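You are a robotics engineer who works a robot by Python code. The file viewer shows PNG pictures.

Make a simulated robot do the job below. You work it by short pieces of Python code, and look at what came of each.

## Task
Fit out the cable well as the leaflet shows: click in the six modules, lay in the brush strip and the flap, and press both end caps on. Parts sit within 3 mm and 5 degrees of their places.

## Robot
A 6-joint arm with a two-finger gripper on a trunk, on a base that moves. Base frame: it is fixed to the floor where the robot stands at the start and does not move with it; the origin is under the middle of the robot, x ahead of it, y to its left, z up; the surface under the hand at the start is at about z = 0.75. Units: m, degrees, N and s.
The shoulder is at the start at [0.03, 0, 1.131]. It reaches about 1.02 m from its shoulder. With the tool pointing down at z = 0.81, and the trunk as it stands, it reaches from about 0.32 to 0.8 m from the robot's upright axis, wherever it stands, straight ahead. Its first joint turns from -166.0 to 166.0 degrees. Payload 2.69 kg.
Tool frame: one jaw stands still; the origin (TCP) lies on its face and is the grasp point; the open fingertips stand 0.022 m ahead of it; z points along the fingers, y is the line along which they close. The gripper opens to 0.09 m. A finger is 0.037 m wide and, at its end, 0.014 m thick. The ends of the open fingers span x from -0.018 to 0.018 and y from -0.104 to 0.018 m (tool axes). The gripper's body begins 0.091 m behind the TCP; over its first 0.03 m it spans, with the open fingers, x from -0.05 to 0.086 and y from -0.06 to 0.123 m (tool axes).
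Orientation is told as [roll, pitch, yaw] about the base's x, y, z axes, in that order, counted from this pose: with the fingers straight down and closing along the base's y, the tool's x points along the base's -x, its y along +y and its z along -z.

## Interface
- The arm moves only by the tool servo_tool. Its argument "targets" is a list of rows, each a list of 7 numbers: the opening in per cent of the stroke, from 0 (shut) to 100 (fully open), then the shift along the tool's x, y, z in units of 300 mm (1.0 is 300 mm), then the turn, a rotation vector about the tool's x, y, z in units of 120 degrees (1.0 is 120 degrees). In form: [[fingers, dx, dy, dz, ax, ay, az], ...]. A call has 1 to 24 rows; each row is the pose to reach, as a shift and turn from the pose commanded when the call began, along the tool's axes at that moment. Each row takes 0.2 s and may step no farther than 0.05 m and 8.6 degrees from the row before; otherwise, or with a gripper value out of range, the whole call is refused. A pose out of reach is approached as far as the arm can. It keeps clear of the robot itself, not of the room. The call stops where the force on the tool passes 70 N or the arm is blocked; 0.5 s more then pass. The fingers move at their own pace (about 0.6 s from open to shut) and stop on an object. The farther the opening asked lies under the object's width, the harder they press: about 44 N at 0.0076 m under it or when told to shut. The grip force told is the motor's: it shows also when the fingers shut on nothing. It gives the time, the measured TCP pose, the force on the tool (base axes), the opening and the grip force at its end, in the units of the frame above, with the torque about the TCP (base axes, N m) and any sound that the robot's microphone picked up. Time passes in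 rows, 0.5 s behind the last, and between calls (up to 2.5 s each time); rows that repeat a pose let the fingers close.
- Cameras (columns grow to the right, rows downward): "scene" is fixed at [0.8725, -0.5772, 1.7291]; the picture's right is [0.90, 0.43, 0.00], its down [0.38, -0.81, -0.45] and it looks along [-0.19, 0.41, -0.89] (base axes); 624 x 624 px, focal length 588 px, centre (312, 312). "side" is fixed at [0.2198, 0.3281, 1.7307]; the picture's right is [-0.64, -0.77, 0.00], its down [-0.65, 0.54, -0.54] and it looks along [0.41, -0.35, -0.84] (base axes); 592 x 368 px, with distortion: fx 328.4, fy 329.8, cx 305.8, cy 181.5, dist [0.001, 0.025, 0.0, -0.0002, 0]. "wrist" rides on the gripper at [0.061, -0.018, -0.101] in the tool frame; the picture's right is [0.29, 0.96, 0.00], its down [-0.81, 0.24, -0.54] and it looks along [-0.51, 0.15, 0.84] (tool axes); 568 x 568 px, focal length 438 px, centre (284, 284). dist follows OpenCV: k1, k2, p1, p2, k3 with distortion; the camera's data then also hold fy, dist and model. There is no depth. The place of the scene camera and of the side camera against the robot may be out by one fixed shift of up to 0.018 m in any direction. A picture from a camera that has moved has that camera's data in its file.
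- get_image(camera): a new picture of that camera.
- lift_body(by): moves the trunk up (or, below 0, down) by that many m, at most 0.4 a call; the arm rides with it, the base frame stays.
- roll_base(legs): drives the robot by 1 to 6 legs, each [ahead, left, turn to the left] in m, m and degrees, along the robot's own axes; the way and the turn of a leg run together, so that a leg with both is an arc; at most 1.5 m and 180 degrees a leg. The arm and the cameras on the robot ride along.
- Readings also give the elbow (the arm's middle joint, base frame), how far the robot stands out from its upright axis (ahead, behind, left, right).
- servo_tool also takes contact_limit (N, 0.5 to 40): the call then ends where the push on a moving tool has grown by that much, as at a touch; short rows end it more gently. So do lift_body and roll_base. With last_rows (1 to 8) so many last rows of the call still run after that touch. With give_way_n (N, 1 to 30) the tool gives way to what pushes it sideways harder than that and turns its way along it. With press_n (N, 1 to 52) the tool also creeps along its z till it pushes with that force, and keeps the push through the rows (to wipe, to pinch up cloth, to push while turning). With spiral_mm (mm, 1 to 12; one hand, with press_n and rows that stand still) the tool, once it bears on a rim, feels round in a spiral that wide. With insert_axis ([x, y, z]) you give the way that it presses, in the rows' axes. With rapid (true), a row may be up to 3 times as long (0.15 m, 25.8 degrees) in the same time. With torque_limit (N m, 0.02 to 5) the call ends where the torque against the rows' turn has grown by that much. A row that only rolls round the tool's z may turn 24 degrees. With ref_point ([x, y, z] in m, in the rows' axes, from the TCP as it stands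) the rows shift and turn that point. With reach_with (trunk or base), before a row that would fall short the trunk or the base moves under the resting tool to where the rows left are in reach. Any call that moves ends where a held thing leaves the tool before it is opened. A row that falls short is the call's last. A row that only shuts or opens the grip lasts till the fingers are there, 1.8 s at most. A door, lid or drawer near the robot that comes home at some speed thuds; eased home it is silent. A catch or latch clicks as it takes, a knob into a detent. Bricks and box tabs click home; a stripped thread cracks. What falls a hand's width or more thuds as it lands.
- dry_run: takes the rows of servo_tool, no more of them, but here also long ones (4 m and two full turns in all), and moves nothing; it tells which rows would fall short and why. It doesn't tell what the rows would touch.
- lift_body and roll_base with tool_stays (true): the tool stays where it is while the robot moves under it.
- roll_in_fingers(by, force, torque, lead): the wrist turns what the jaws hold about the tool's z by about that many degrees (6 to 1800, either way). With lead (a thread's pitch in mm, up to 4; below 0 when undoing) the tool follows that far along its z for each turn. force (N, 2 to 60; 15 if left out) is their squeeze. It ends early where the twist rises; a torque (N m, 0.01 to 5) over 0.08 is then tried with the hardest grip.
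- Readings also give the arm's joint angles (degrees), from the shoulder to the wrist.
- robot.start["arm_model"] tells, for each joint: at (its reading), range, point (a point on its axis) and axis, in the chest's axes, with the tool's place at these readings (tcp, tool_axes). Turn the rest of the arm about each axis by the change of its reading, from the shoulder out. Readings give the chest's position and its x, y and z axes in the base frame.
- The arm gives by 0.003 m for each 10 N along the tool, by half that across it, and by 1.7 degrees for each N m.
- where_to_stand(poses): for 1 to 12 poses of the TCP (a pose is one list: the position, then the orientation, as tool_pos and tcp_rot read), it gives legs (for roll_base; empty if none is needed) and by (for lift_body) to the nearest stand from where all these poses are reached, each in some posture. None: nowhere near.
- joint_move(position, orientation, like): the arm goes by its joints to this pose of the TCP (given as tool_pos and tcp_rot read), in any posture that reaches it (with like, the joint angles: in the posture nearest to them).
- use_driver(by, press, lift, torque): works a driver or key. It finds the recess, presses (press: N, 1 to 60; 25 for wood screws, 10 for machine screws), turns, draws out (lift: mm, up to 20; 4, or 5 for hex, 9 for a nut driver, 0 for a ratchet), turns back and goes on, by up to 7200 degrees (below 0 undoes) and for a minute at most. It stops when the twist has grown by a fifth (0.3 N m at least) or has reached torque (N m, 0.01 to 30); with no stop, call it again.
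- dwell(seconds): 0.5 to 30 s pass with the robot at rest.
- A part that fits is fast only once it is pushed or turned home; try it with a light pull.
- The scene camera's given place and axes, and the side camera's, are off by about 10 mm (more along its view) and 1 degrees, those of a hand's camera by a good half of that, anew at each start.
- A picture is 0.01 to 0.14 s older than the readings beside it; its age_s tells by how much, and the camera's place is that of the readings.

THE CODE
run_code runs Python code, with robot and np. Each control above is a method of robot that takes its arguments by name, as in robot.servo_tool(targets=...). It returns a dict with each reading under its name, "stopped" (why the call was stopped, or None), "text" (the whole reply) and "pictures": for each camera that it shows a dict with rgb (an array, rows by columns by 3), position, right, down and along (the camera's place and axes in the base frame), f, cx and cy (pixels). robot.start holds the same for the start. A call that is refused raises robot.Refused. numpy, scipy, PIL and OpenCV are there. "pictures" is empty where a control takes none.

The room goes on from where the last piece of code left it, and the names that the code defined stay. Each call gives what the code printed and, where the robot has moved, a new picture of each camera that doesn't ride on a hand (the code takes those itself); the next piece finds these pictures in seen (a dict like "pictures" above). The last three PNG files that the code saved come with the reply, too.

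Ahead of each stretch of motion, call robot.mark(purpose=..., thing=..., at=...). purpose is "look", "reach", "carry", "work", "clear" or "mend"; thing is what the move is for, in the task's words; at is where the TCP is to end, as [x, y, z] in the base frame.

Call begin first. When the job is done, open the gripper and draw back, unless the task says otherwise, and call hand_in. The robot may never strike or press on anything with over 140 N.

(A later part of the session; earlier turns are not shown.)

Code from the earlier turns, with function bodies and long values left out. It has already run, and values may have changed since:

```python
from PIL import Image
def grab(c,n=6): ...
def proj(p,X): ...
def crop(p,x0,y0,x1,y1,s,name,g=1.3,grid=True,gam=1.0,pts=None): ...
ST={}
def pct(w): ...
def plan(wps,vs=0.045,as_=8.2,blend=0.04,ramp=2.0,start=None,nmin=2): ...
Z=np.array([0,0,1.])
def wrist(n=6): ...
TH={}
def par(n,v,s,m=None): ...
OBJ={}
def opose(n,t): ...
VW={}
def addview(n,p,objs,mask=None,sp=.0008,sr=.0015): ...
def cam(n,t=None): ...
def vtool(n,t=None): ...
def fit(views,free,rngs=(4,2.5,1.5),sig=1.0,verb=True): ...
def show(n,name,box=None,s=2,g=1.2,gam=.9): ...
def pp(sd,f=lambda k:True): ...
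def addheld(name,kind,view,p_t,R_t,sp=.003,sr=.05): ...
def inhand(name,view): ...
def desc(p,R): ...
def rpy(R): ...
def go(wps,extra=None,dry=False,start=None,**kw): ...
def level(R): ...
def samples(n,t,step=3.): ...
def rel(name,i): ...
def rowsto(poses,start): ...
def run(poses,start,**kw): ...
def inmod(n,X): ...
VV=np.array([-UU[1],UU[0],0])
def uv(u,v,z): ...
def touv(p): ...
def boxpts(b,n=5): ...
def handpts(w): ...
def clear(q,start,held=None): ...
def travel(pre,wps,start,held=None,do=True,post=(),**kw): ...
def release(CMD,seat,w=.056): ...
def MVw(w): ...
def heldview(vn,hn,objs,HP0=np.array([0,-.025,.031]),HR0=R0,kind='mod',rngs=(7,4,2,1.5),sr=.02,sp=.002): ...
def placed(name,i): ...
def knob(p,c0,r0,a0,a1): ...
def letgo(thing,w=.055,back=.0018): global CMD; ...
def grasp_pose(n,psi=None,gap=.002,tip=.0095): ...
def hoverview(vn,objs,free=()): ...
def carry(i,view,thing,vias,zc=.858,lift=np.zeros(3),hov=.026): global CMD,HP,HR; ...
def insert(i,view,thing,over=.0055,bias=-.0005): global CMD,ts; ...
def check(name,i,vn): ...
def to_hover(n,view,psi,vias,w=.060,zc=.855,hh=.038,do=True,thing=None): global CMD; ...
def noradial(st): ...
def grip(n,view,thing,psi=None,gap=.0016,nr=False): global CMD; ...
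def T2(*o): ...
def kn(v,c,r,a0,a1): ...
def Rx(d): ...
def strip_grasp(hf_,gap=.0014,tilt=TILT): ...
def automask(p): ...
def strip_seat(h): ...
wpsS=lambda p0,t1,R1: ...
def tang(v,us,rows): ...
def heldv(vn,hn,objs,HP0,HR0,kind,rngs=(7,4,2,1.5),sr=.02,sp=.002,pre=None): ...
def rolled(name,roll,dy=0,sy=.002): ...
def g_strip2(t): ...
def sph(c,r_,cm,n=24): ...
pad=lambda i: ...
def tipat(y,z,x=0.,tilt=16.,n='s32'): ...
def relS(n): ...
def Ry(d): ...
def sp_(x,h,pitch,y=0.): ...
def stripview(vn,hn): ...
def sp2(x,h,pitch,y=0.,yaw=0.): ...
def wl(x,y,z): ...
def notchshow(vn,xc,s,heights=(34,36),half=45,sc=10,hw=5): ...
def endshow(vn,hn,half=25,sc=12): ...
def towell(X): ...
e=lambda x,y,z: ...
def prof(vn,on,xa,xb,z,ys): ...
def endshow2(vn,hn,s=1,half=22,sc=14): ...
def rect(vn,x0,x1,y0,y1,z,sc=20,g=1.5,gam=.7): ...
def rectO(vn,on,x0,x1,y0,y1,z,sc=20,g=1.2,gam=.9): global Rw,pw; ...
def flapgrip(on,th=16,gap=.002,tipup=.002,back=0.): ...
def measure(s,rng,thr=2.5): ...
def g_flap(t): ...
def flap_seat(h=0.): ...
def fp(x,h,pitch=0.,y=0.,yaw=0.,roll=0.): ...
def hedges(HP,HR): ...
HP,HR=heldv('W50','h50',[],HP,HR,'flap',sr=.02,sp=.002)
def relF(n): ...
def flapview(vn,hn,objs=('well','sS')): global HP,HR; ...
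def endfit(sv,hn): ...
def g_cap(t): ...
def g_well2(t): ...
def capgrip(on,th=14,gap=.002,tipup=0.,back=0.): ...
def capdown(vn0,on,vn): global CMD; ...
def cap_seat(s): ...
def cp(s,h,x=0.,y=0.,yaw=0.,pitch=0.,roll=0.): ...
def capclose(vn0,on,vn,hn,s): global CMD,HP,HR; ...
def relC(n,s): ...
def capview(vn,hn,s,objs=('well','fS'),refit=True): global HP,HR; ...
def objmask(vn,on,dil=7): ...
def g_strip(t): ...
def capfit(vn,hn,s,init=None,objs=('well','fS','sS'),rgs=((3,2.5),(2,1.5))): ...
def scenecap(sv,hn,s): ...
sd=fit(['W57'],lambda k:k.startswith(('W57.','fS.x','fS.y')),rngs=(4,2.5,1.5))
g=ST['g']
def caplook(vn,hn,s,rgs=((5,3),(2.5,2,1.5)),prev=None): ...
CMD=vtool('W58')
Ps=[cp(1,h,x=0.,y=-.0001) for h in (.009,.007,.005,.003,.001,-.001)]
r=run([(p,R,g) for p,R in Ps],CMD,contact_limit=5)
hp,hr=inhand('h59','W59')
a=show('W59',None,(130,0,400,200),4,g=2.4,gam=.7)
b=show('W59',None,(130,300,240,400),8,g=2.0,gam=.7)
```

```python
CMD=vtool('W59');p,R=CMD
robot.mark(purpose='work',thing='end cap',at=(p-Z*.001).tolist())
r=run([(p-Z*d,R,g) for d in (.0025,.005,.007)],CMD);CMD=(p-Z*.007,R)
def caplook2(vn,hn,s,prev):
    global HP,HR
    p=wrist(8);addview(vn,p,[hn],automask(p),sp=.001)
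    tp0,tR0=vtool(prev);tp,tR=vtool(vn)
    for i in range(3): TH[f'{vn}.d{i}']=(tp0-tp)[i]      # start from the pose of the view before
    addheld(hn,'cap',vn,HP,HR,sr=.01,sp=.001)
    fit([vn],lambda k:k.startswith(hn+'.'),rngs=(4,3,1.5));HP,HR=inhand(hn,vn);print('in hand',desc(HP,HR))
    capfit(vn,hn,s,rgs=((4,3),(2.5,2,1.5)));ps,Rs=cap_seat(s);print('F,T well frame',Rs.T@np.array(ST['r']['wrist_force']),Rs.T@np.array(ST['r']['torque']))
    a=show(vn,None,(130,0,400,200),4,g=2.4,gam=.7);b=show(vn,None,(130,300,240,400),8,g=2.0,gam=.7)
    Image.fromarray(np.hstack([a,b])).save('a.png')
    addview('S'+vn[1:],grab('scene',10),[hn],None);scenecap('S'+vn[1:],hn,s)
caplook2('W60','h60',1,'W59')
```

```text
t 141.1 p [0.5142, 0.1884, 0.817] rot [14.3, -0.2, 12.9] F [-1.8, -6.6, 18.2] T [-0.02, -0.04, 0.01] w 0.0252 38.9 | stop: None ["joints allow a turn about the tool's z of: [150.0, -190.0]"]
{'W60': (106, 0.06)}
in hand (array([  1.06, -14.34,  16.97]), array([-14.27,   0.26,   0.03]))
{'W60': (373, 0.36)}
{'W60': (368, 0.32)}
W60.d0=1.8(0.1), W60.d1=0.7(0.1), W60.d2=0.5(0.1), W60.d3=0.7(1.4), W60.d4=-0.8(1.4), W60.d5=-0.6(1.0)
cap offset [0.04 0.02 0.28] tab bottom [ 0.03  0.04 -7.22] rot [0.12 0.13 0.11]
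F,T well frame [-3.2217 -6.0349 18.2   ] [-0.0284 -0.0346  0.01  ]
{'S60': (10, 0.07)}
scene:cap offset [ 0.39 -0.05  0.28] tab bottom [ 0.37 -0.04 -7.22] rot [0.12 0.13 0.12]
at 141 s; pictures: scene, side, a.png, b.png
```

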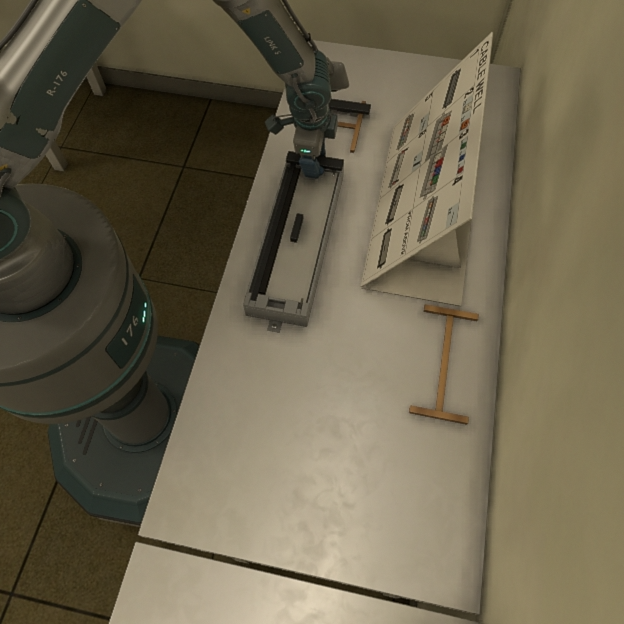

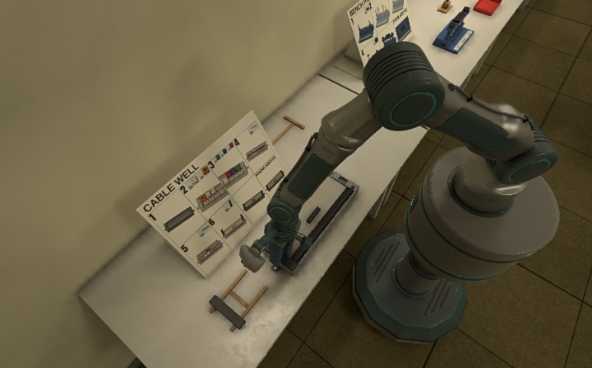

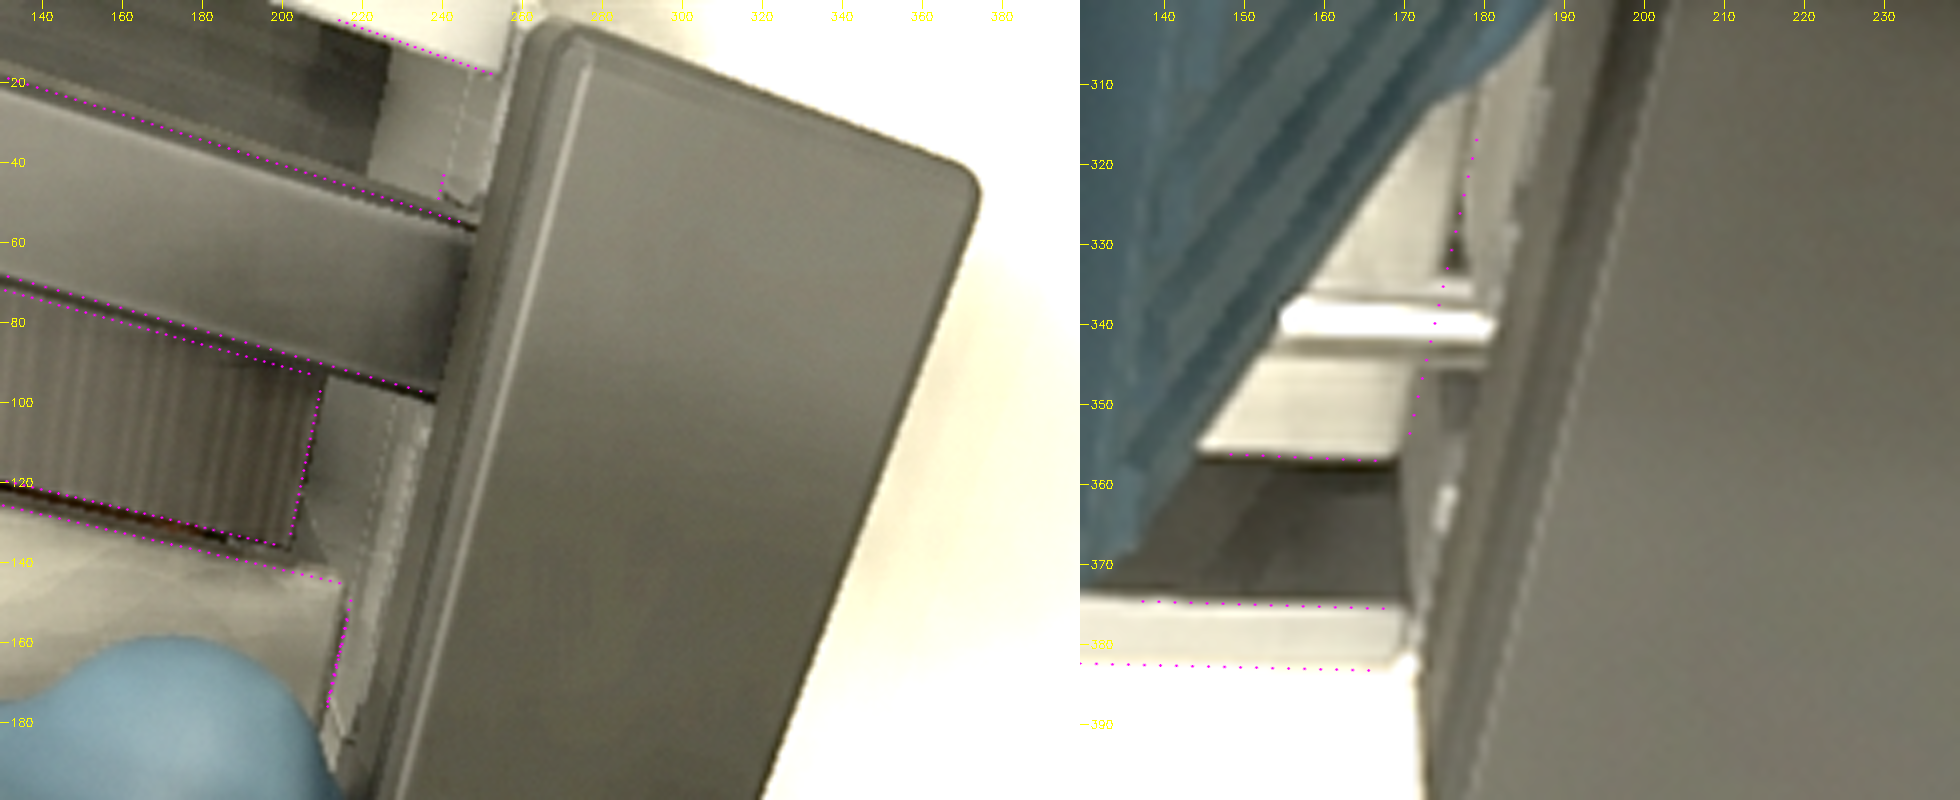

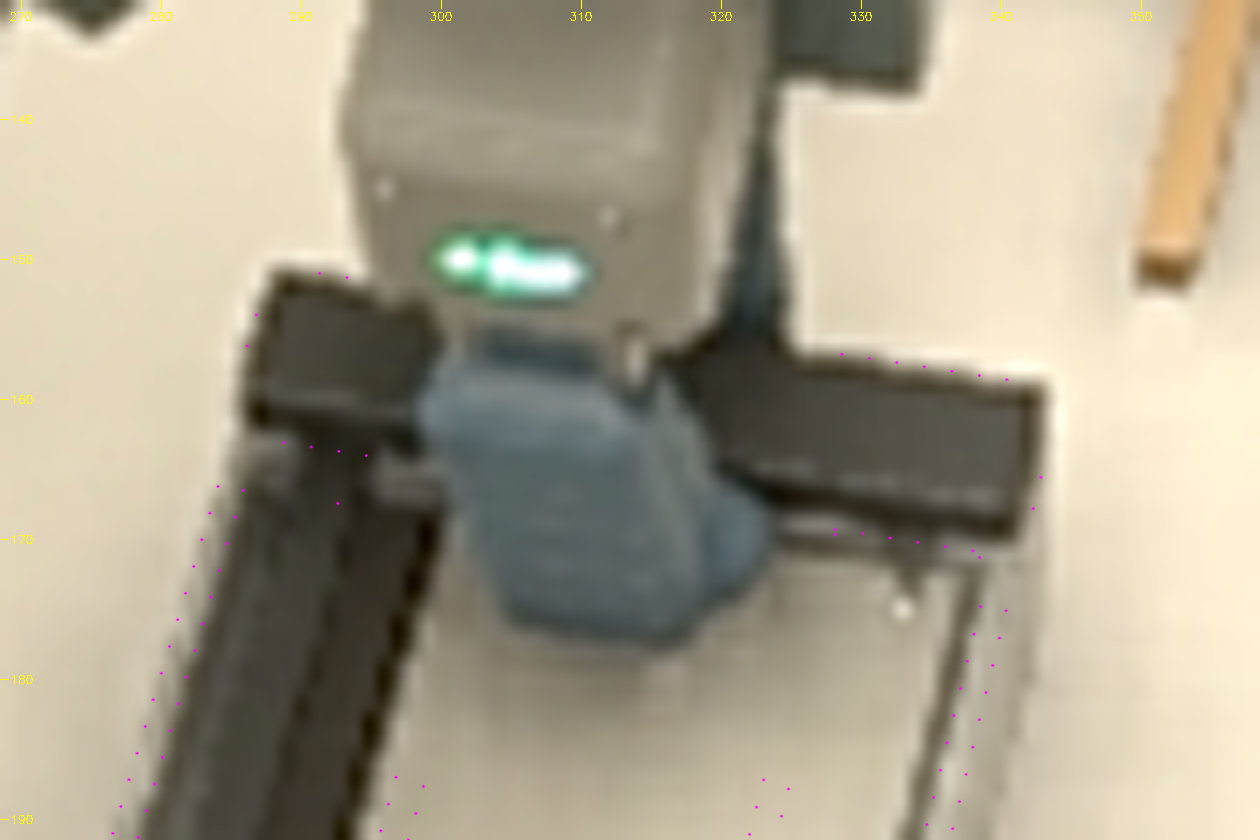

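```python
def caprelease(w=.0298):
    global CMD
    p,R=CMD;F=np.array(ST['r']['wrist_force']);n=p+Z*.0066;up=n+R[:,1]*.001+Z*.002
    robot.mark(purpose='clear',thing='end cap',at=up.tolist())
    r=run([(n,R,ST['g']),(n,R,pct(w)),(up,R,pct(w))],CMD);CMD=(up,R)
    assert r['grip_width']>.0285 and abs(r['gripper_force'])<2
caprelease()
for k in ('x','y','z','a','rx','ry'): par('cA.'+k,TH['h60.'+k],.0004 if k in 'xyz' else .003)
OBJ['cA']='cap'
up,R=CMD;HB=capgrip('capB',gap=.004,back=.034)
robot.mark(purpose='reach',thing='end cap',at=capgrip('capB')[0].tolist())
wps=[(up+Z*.036,R,None),(HB[0]+Z*.036-VV*.03,HB[1],pct(.0335)),(HB[0]-HB[1][:,2]*.012,HB[1],None),(HB[0],HB[1],None)]
r=travel([],wps,CMD,blend=.016,vs=.04);CMD=HB
P=wrist(8);addview('W61',P,['capB'],automask(P),sp=.001)
sd=fit(['W61'],lambda k:k.startswith('W61.'),rngs=(10,6,3,2));pp(sd);print('cmd',CMD[0],'tool',vtool('W61')[0],rpy(vtool('W61')[1]))
show('W61','a.png')
S=grab('scene',10);Image.fromarray(crop(S,275,130,365,200,12,None,g=1.5,gam=.7)).save('b.png')
```

```text
t 142.2 p [0.5123, 0.1901, 0.8183] rot [13.7, -0.2, 12.8] F [-0.8, 0.5, 0.7] T [0.04, 0.04, 0.01] w 0.0302 0.0 | stop: None ["joints allow a turn about the tool's z of: [150.0, -190.0]"]
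rows 8 clear leaflet/wall [0.093 0.327]
t 144.5 p [0.4936, 0.3876, 0.81] rot [13.6, -0.1, 12.5] F [0.1, 0.6, -0.5] T [0.02, -0.01, 0.03] w 0.0341 0.0 | stop: None ["joints allow a turn about the tool's z of: [120.0, -220.0]"]
{'W61': (106, 0.11)}
W61.d0=0.4(0.1), W61.d1=1.4(0.1), W61.d2=0.6(0.2), W61.d3=0.1(1.5), W61.d4=0.3(1.4), W61.d5=-1.3(1.1)
cmd [0.4954 0.3867 0.8132] tool [0.4953 0.389  0.8088] [13.57 -0.04 12.3 ]
at 144 s; pictures: scene, side, a.png, b.png
```

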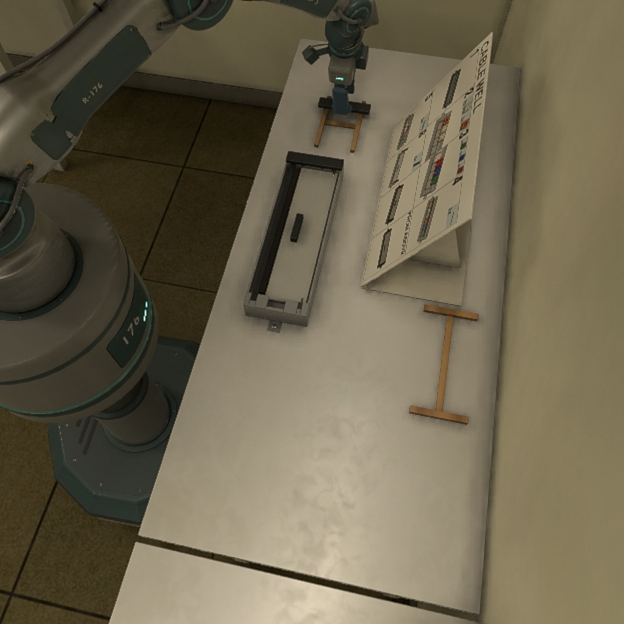

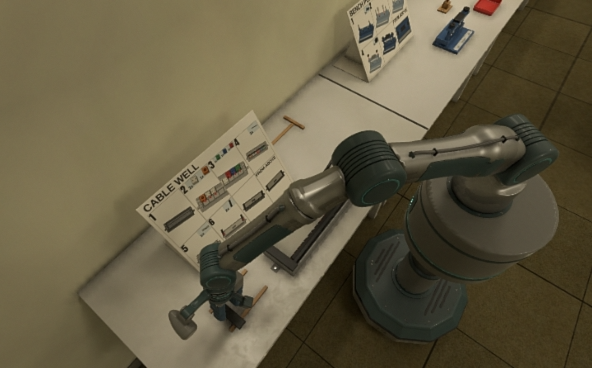

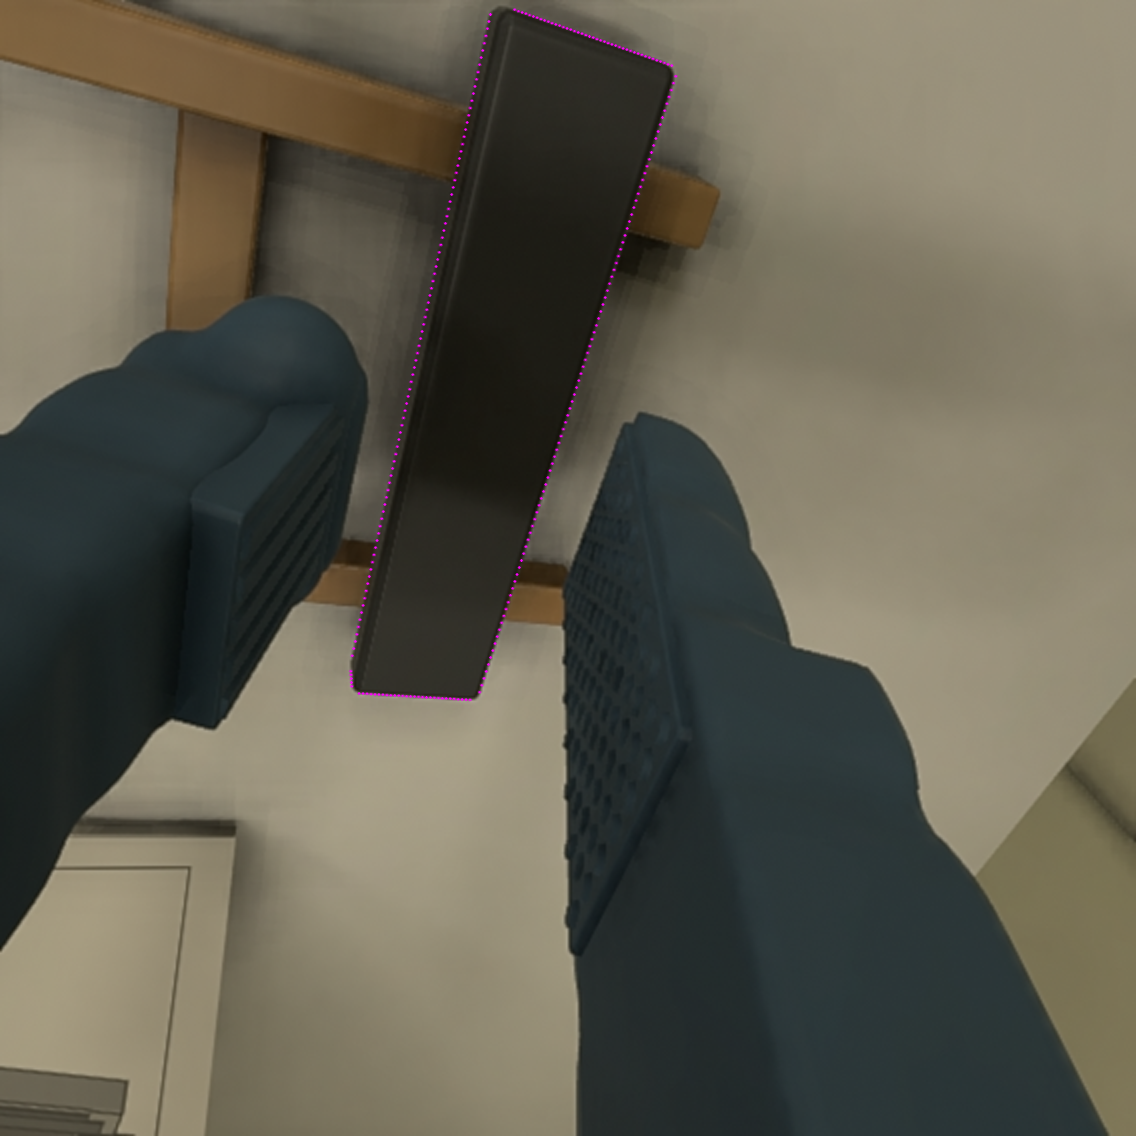

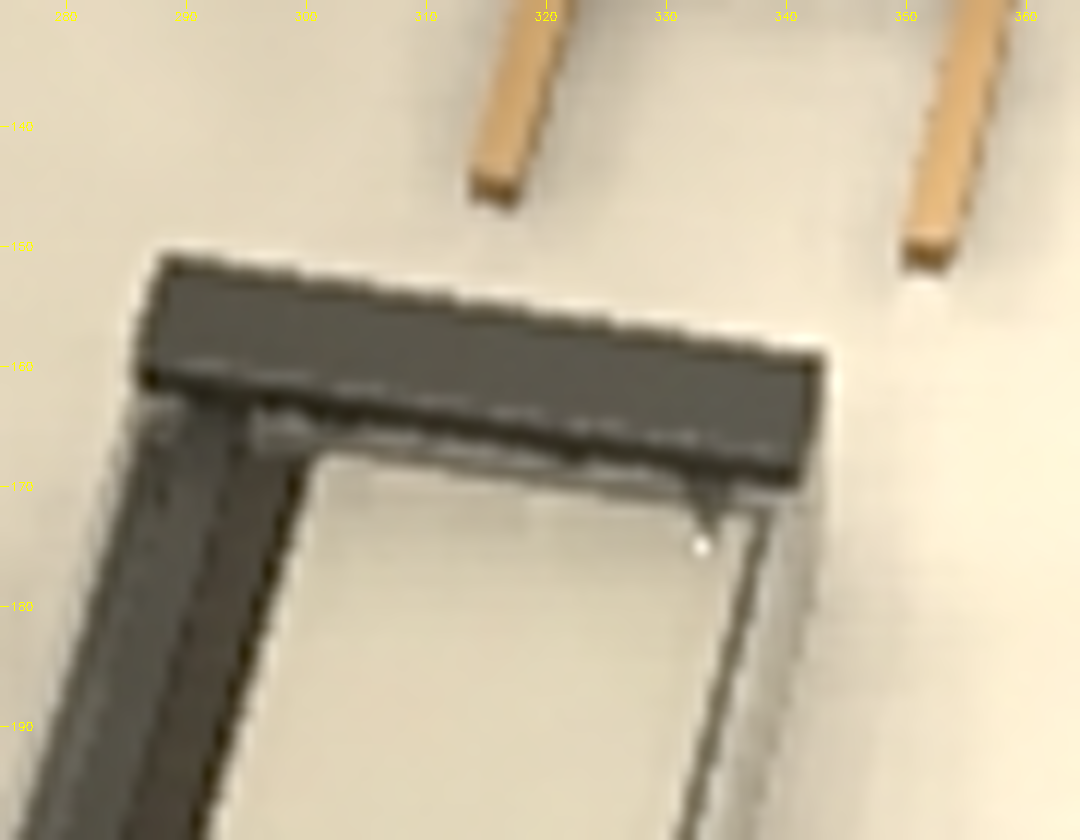

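```python
capdown('W61','capB','W62')
```

```text
t 146.2 p [0.4938, 0.3929, 0.7821] rot [13.9, 0.1, 12.9] F [0.4, -0.1, 0.3] T [-0.04, 0.02, -0.03] w 0.0341 0.1 | stop: None ["joints allow a turn about the tool's z of: [120.0, -220.0]"]
{'W62': (107, 0.11)}
W62.d0=1.4(0.1), W62.d1=2.4(0.1), W62.d2=-0.8(0.1), W62.d3=-0.0(1.5), W62.d4=0.6(1.4), W62.d5=-1.2(1.0)
cmd [0.494  0.3933 0.7802] tool [0.4949 0.3933 0.7812] [13.98  0.15 12.78]
tip in cap frame [ 0.8914 17.2092  0.9876] top edge in tool [array([18.9, -2.6, 13.1]), array([-17.1,  -2.7,  13. ])]
at 146 s; pictures: scene, side, a.png
```

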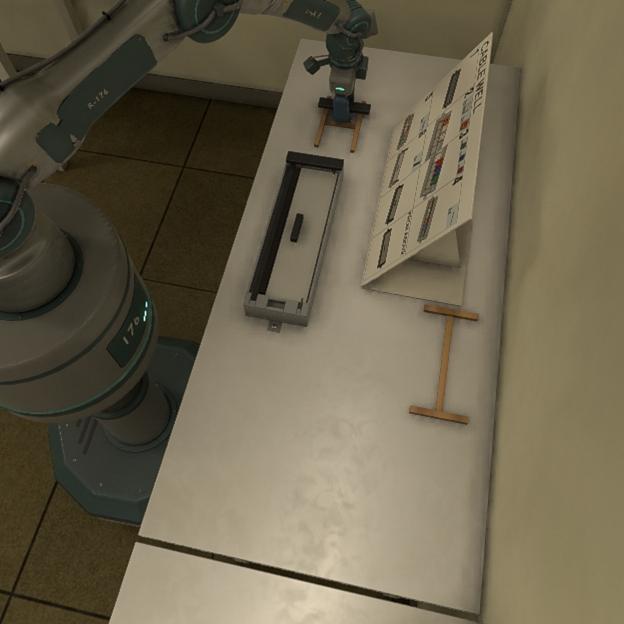

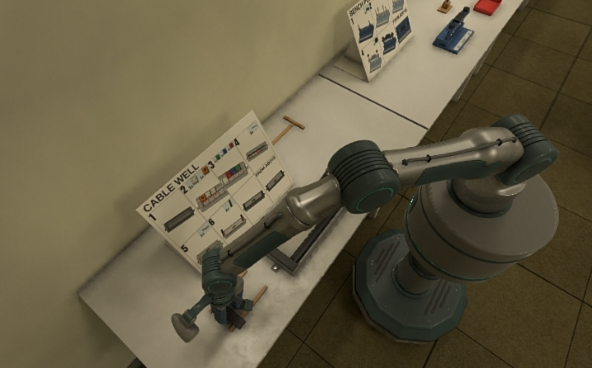

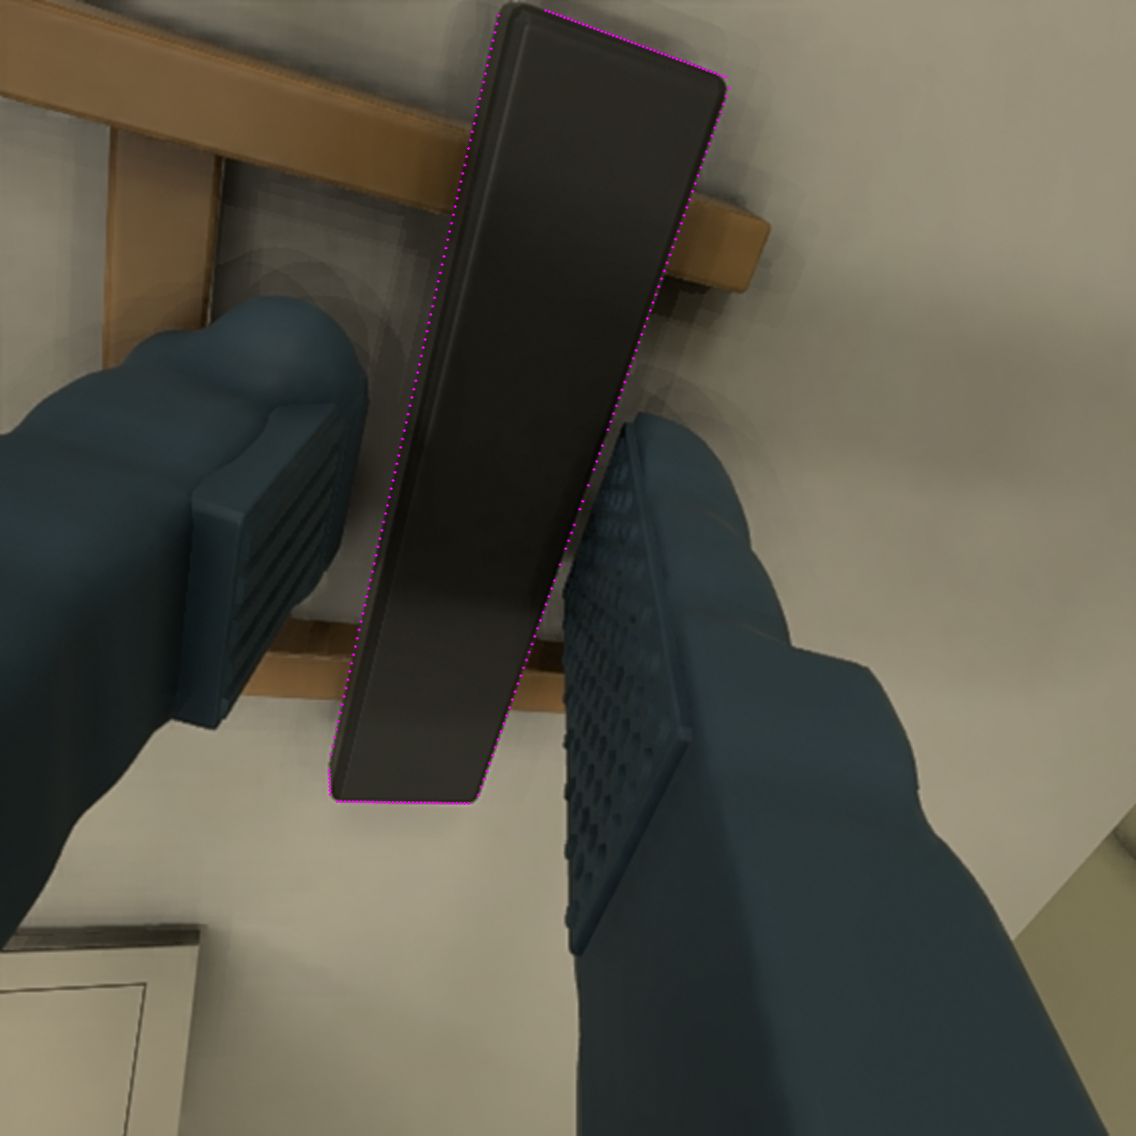

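```python
tp,tR=vtool('W62');CMD=(tp,tR);pc,Rc=opose('capB',TH)
p2=tp-Rc[:,1]*.0015-Z*.0013;g=pct(.0185)
r=run([(p2,tR,pct(.029)),(p2,tR,g),(p2,tR,g)],CMD);CMD=(p2,tR)
assert .022<r['grip_width']<.029
HP=tR.T@(pc-p2);HR=tR.T@Rc
robot.mark(purpose='carry',thing='end cap',at=cp(-1,0)[0].tolist())
r=run([(p2+Z*d,tR,g) for d in (.005,.018,.032)],CMD);CMD=(p2+Z*.032,tR)
print('before',desc(HP,HR));HP,HR=heldv('W63','h63',[],HP,HR,'cap',sr=.01,sp=.002);show('W63','a.png')
CMD=vtool('W63');Hv=cp(-1,.0145);p,R=CMD
top=Hv[0][2]+.022
wps=[(np.r_[(p+(Hv[0]-p)*.12)[:2],top],Hv[1],None),(np.r_[Hv[0][:2],top],Hv[1],None),(Hv[0],Hv[1],None)]
held=np.array([HP+HR@np.array([x,y,0]) for x in (-.06,.06) for y in (-.013,.013)])
travel([],wps,CMD,held=held,vs=.042,blend=.035,ramp=2.5,do=False)
rows,q=plan(wps,start=CMD,vs=.042,blend=.035,ramp=2.5)
print([np.round(towell(x[:3]+R@HP)[1:]).tolist() for x in q])
```

```text
t 147.1 p [0.494, 0.3909, 0.7813] rot [13.8, 0.1, 12.9] F [-0.4, -0.4, -0.1] T [0.02, -0.01, -0.01] w 0.0248 35.0 | stop: None ['mean force: [0.08, 0.15, -0.28]', "joints allow a turn about the tool's z of: [120.0, -220.0]"]
t 148.1 p [0.4917, 0.3908, 0.8142] rot [13.8, 0.2, 12.8] F [0.1, 0.2, -0.3] T [-0.02, 0.04, -0.01] w 0.0248 34.7 | stop: None ["joints allow a turn about the tool's z of: [120.0, -220.0]"]
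before (array([  0.91, -15.17,  17.4 ]), array([-13.98,  -0.15,  -0.04]))
{'W63': (138, 0.05)}
in hand (array([  0.22, -14.32,  17.7 ]), array([-14.1 ,  -0.18,  -0.  ])) tool [0.4929 0.3901 0.8119] [13.88  0.17 12.83]
W63.d0=-0.1(0.7), W63.d1=-0.1(0.7), W63.d2=0.0(0.7), W63.d3=0.0(1.5), W63.d4=0.0(1.5), W63.d5=-0.0(1.5), h63.x=494.8(0.7), h63.y=380.6(0.7), h63.z=40.7(0.8), h63.a=12.80, h63.rx=-3.9(8.3), h63.ry=-0.1(3.4)
rows 16 clear leaflet/wall [0.072 0.32 ]
every row is in reach
[[359.0, 48.0], [335.0, 63.0], [297.0, 78.0], [257.0, 81.0], [216.0, 81.0], [175.0, 81.0], [134.0, 81.0], [94.0, 81.0], [53.0, 81.0], [12.0, 81.0], [-29.0, 81.0], [-69.0, 81.0], [-110.0, 81.0], [-151.0, 80.0], [-168.0, 67.0], [-168.0, 59.0]]
at 148 s; pictures: scene, side, a.png
```

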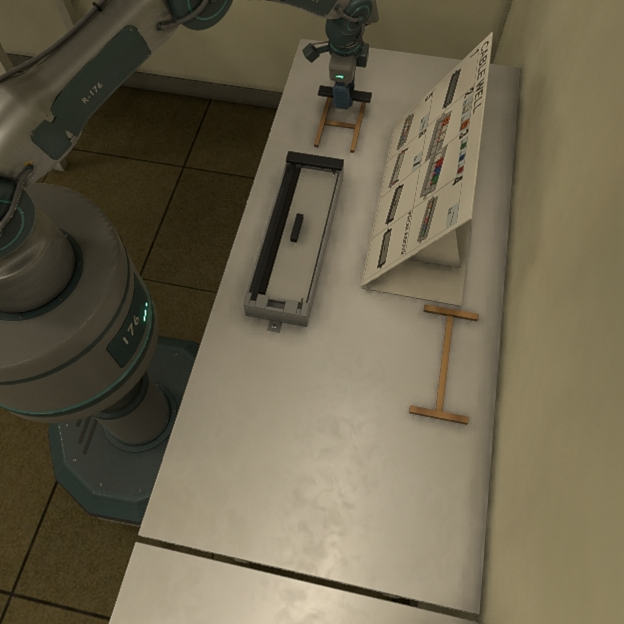

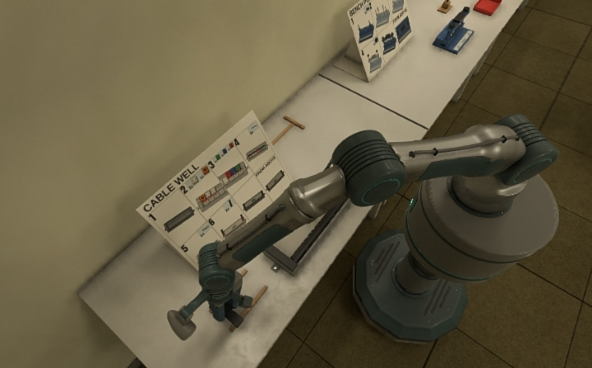

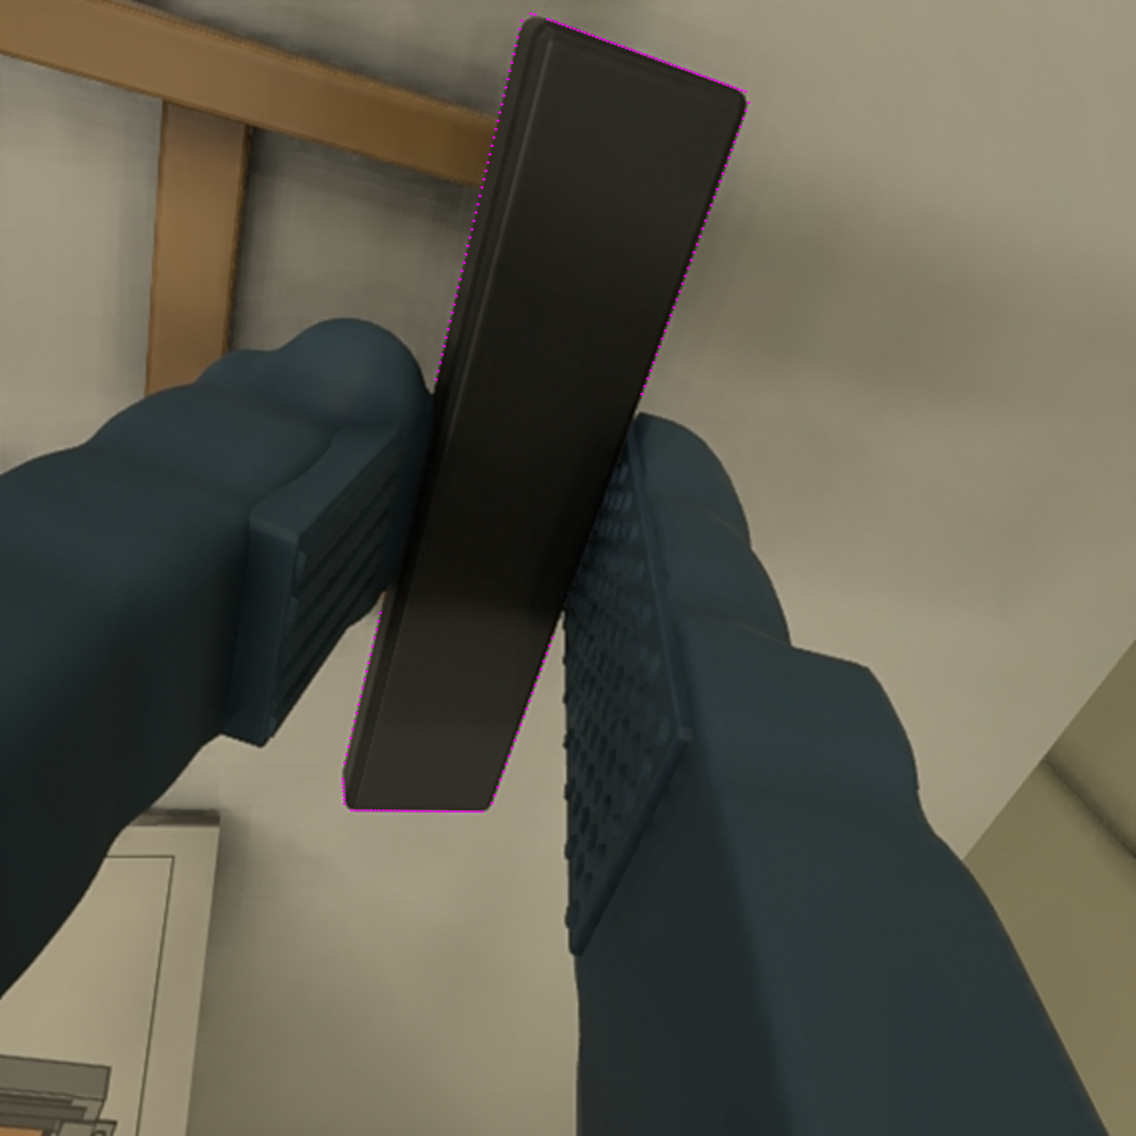

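```python
r=travel([],wps,CMD,held=held,vs=.042,blend=.035,ramp=2.5);CMD=Hv
p=wrist(8);addview('W64',p,['h64'],automask(p),sp=.001);addheld('h64','cap','W64',HP,HR,sr=.004,sp=.0006)
fit(['W64'],lambda k:k.startswith('h64.'),rngs=(3,1.5));HP,HR=inhand('h64','W64');print('in hand',desc(HP,HR))
capfit('W64','h64',-1,rgs=((8,5),(3,2,1.5)))
show('W64','a.png',g=1.5,gam=.7)
def scenecap2(sv,hn,s,m=None):
    n='t'+sv;OBJ[n]='cap'
    for k in ('x','y','a'): par(f'{n}.{k}',TH[f'{hn}.{k}'],.003 if k!='a' else .005)
    for k in ('z','rx','ry'): par(f'{n}.{k}',TH[f'{hn}.{k}'],1e-5)
    q=proj(cam(sv),opose(n,TH)[0])[0].astype(int);m=np.zeros((624,624),np.uint8);m[:q[1]+35,q[0]-20:q[0]+17]=1
    VW[sv]['mask']=m;VW[sv]['objs']=[n];fit([sv],lambda k:k.startswith(n+'.'),rngs=(2,1.5));print('scene:',end='');relC(n,s)
    VW[sv]['objs']=[n,'well'];show(sv,'b.png',(q[0]-45,q[1]-30,q[0]+45,q[1]+30),14,g=1.5,gam=.7)
addview('S64',grab('scene',10),['h64'],None);scenecap2('S64','h64',-1)
```

```text
rows 16 clear leaflet/wall [0.072 0.32 ]
t 152.5 p [0.5934, -0.1397, 0.8306] rot [14.3, 0.1, 13.3] F [0.3, -0.8, -0.2] T [0.04, -0.04, 0.0] w 0.0248 34.8 | stop: None ["joints allow a turn about the tool's z of: [230.0, -110.0]"]
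{'W64': (65, 0.07)}
in hand (array([  0.23, -14.33,  17.81]), array([-14.1 ,  -0.18,   0.01]))
{'W64': (535, 0.24)}
{'W64': (469, 0.15)}
W64.d0=0.7(0.1), W64.d1=1.8(0.0), W64.d2=-0.3(0.2), W64.d3=0.9(1.1), W64.d4=-0.7(1.4), W64.d5=-0.8(0.7)
cap offset [ 3.99 -0.32 13.25] tab bottom [ 3.97 -0.31  5.75] rot [0.11 0.11 0.44]
{'S64': (9, 0.07)}
scene:cap offset [ 3.86 -0.34 13.25] tab bottom [ 3.85 -0.32  5.75] rot [0.11 0.11 0.44]
at 153 s; pictures: scene, side, a.png, b.png
```

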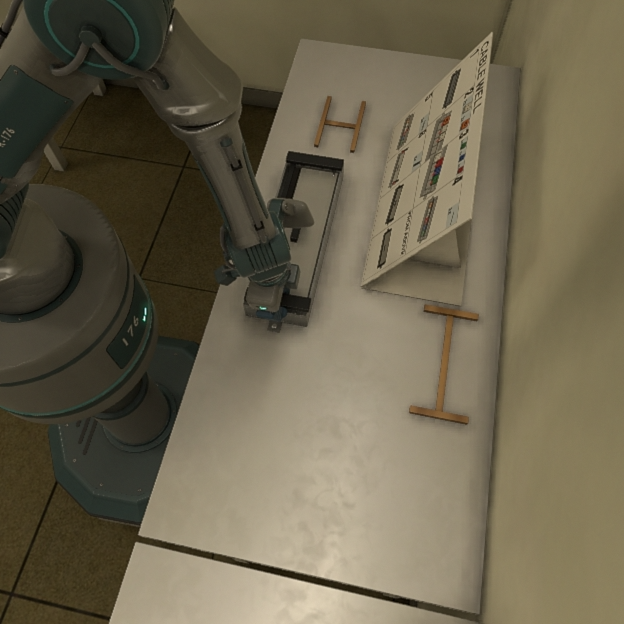

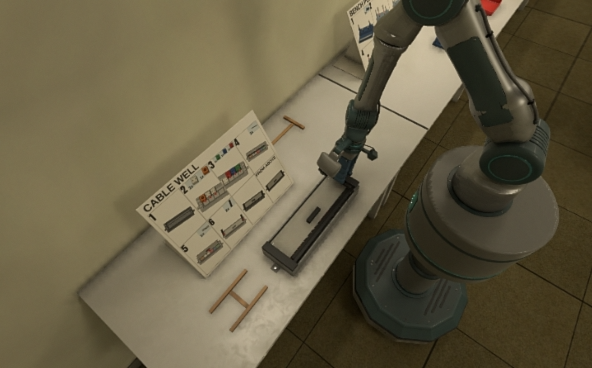

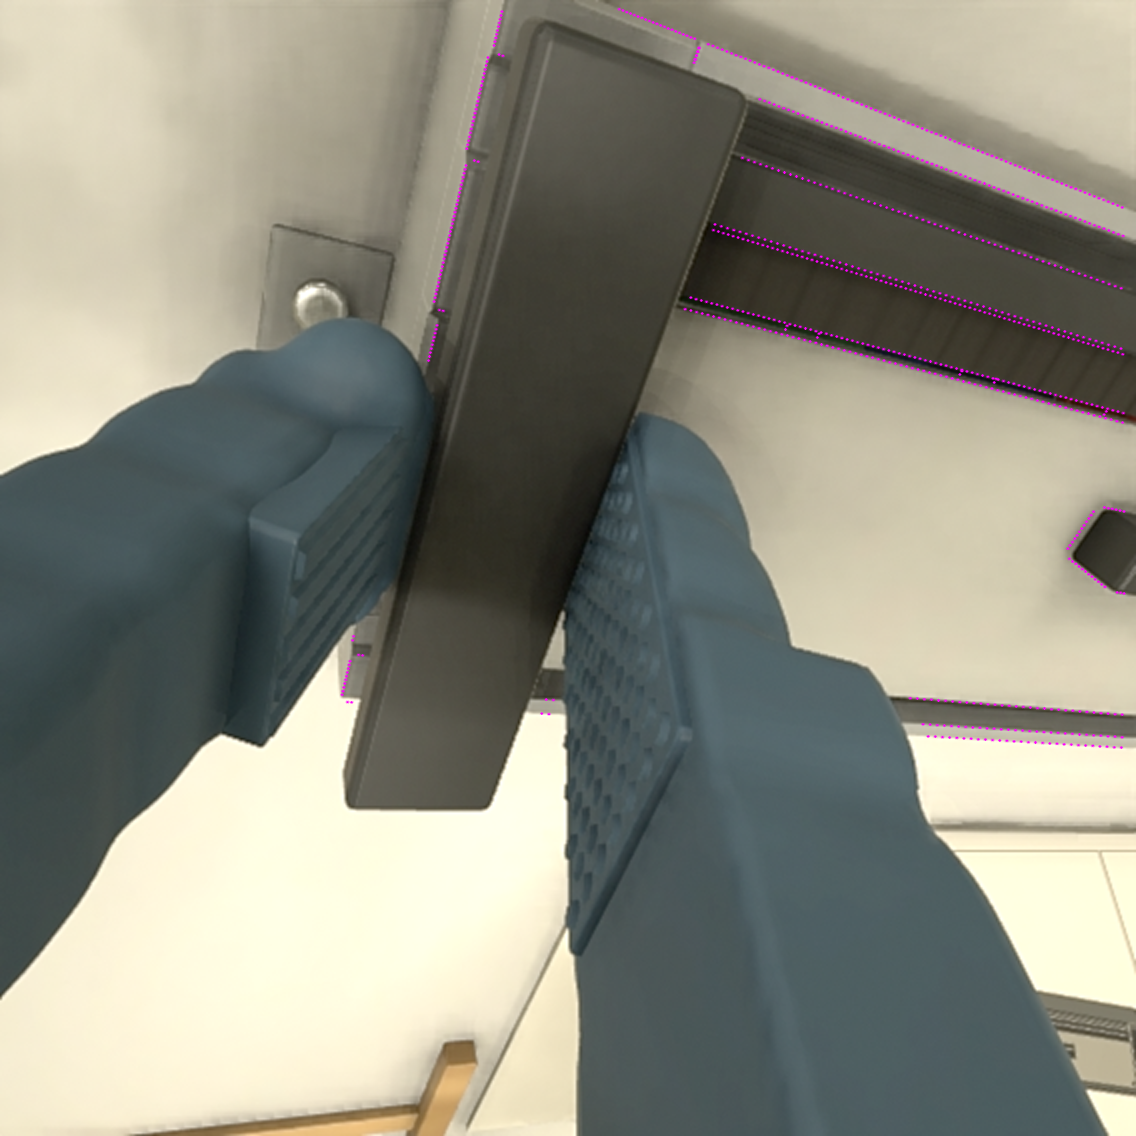

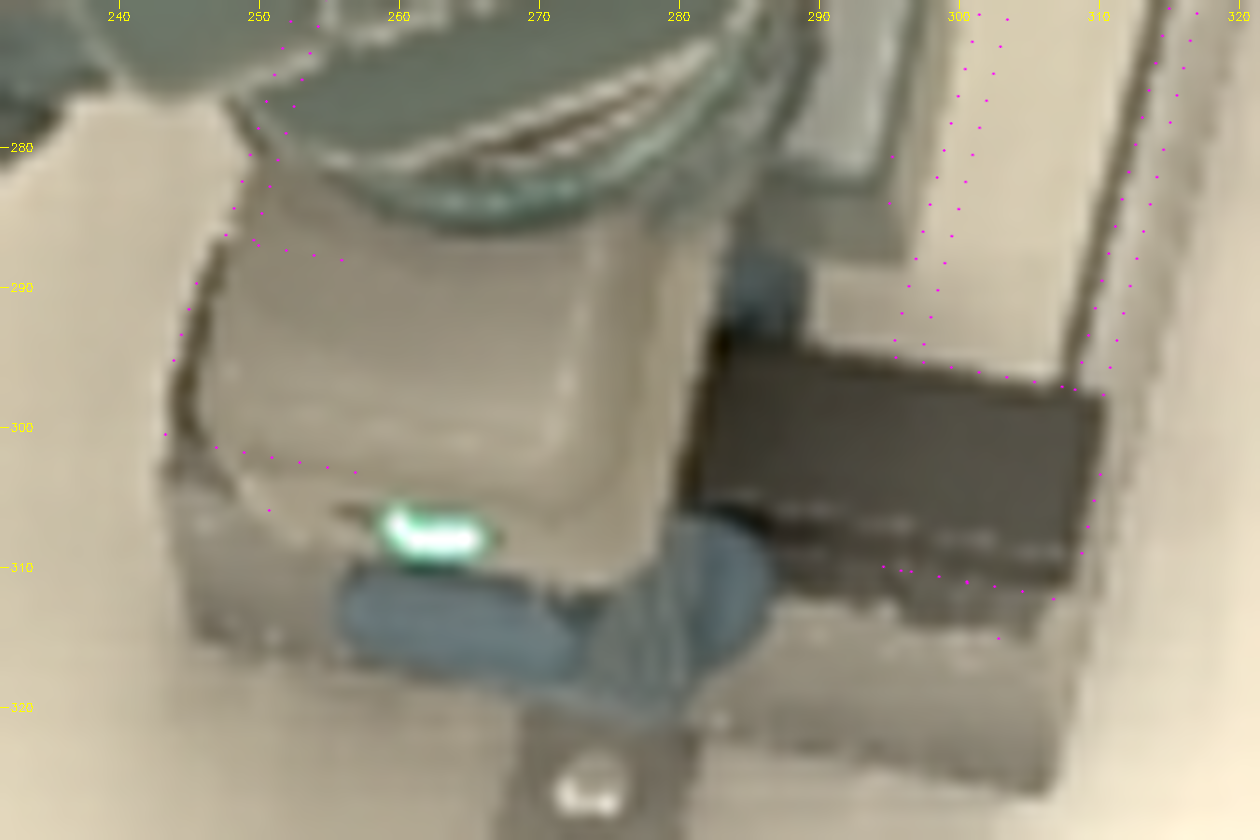

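```python
CMD=vtool('W64');g=ST['g']
Ps=[cp(-1,.0115,x=.0016,y=0,yaw=.15),cp(-1,.0095,x=.0008,y=0,yaw=.08)]
r=run([(p,R,g) for p,R in Ps],CMD,contact_limit=4);CMD=Ps[-1]
def caplook3(vn,hn,s,prev):
    global HP,HR
    p=wrist(8);addview(vn,p,[hn],automask(p),sp=.001)
    for i in range(3): TH[f'{vn}.d{i}']=TH[f'{prev}.d{i}']*.8
    addheld(hn,'cap',vn,HP,HR,sr=.004,sp=.0006)
    fit([vn],lambda k:k.startswith(hn+'.'),rngs=(3,1.5));HP,HR=inhand(hn,vn);print('in hand',desc(HP,HR))
    capfit(vn,hn,s,objs=('well','fS'),rgs=((7,5),(3,2,1.5)));ps,Rs=cap_seat(s);print('F,T well frame',Rs.T@np.array(ST['r']['wrist_force']),Rs.T@np.array(ST['r']['torque']))
    show(vn,'a.png',(150,0,568,400),3,g=1.5,gam=.7)
    addview('S'+vn[1:],grab('scene',10),[hn],None);scenecap2('S'+vn[1:],hn,s)
caplook3('W65','h65',-1,'W64')
```

```text
t 153.4 p [0.5898, -0.1392, 0.8265] rot [14.2, 0.2, 12.8] F [0.5, -0.5, 0.2] T [-0.02, 0.02, 0.0] w 0.0248 34.2 | stop: None ["joints allow a turn about the tool's z of: [230.0, -110.0]"]
{'W65': (58, 0.08)}
in hand (array([  0.22, -14.36,  17.83]), array([-14.1 ,  -0.19,   0.06]))
{'W65': (347, 0.26)}
{'W65': (312, 0.21)}
W65.d0=1.2(0.1), W65.d1=0.9(0.0), W65.d2=0.9(0.2), W65.d3=0.2(1.1), W65.d4=-0.3(1.4), W65.d5=-1.2(0.7)
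cap offset [1.93 0.82 9.81] tab bottom [1.92 0.84 2.31] rot [0.14 0.1  0.02]
F,T well frame [ 0.3764 -0.5986  0.2   ] [-0.0151  0.0239  0.    ]
{'S65': (9, 0.09)}
scene:cap offset [1.67 0.86 9.81] tab bottom [1.65 0.88 2.31] rot [0.14 0.1  0.02]
at 153 s; pictures: scene, side, a.png, b.png
```

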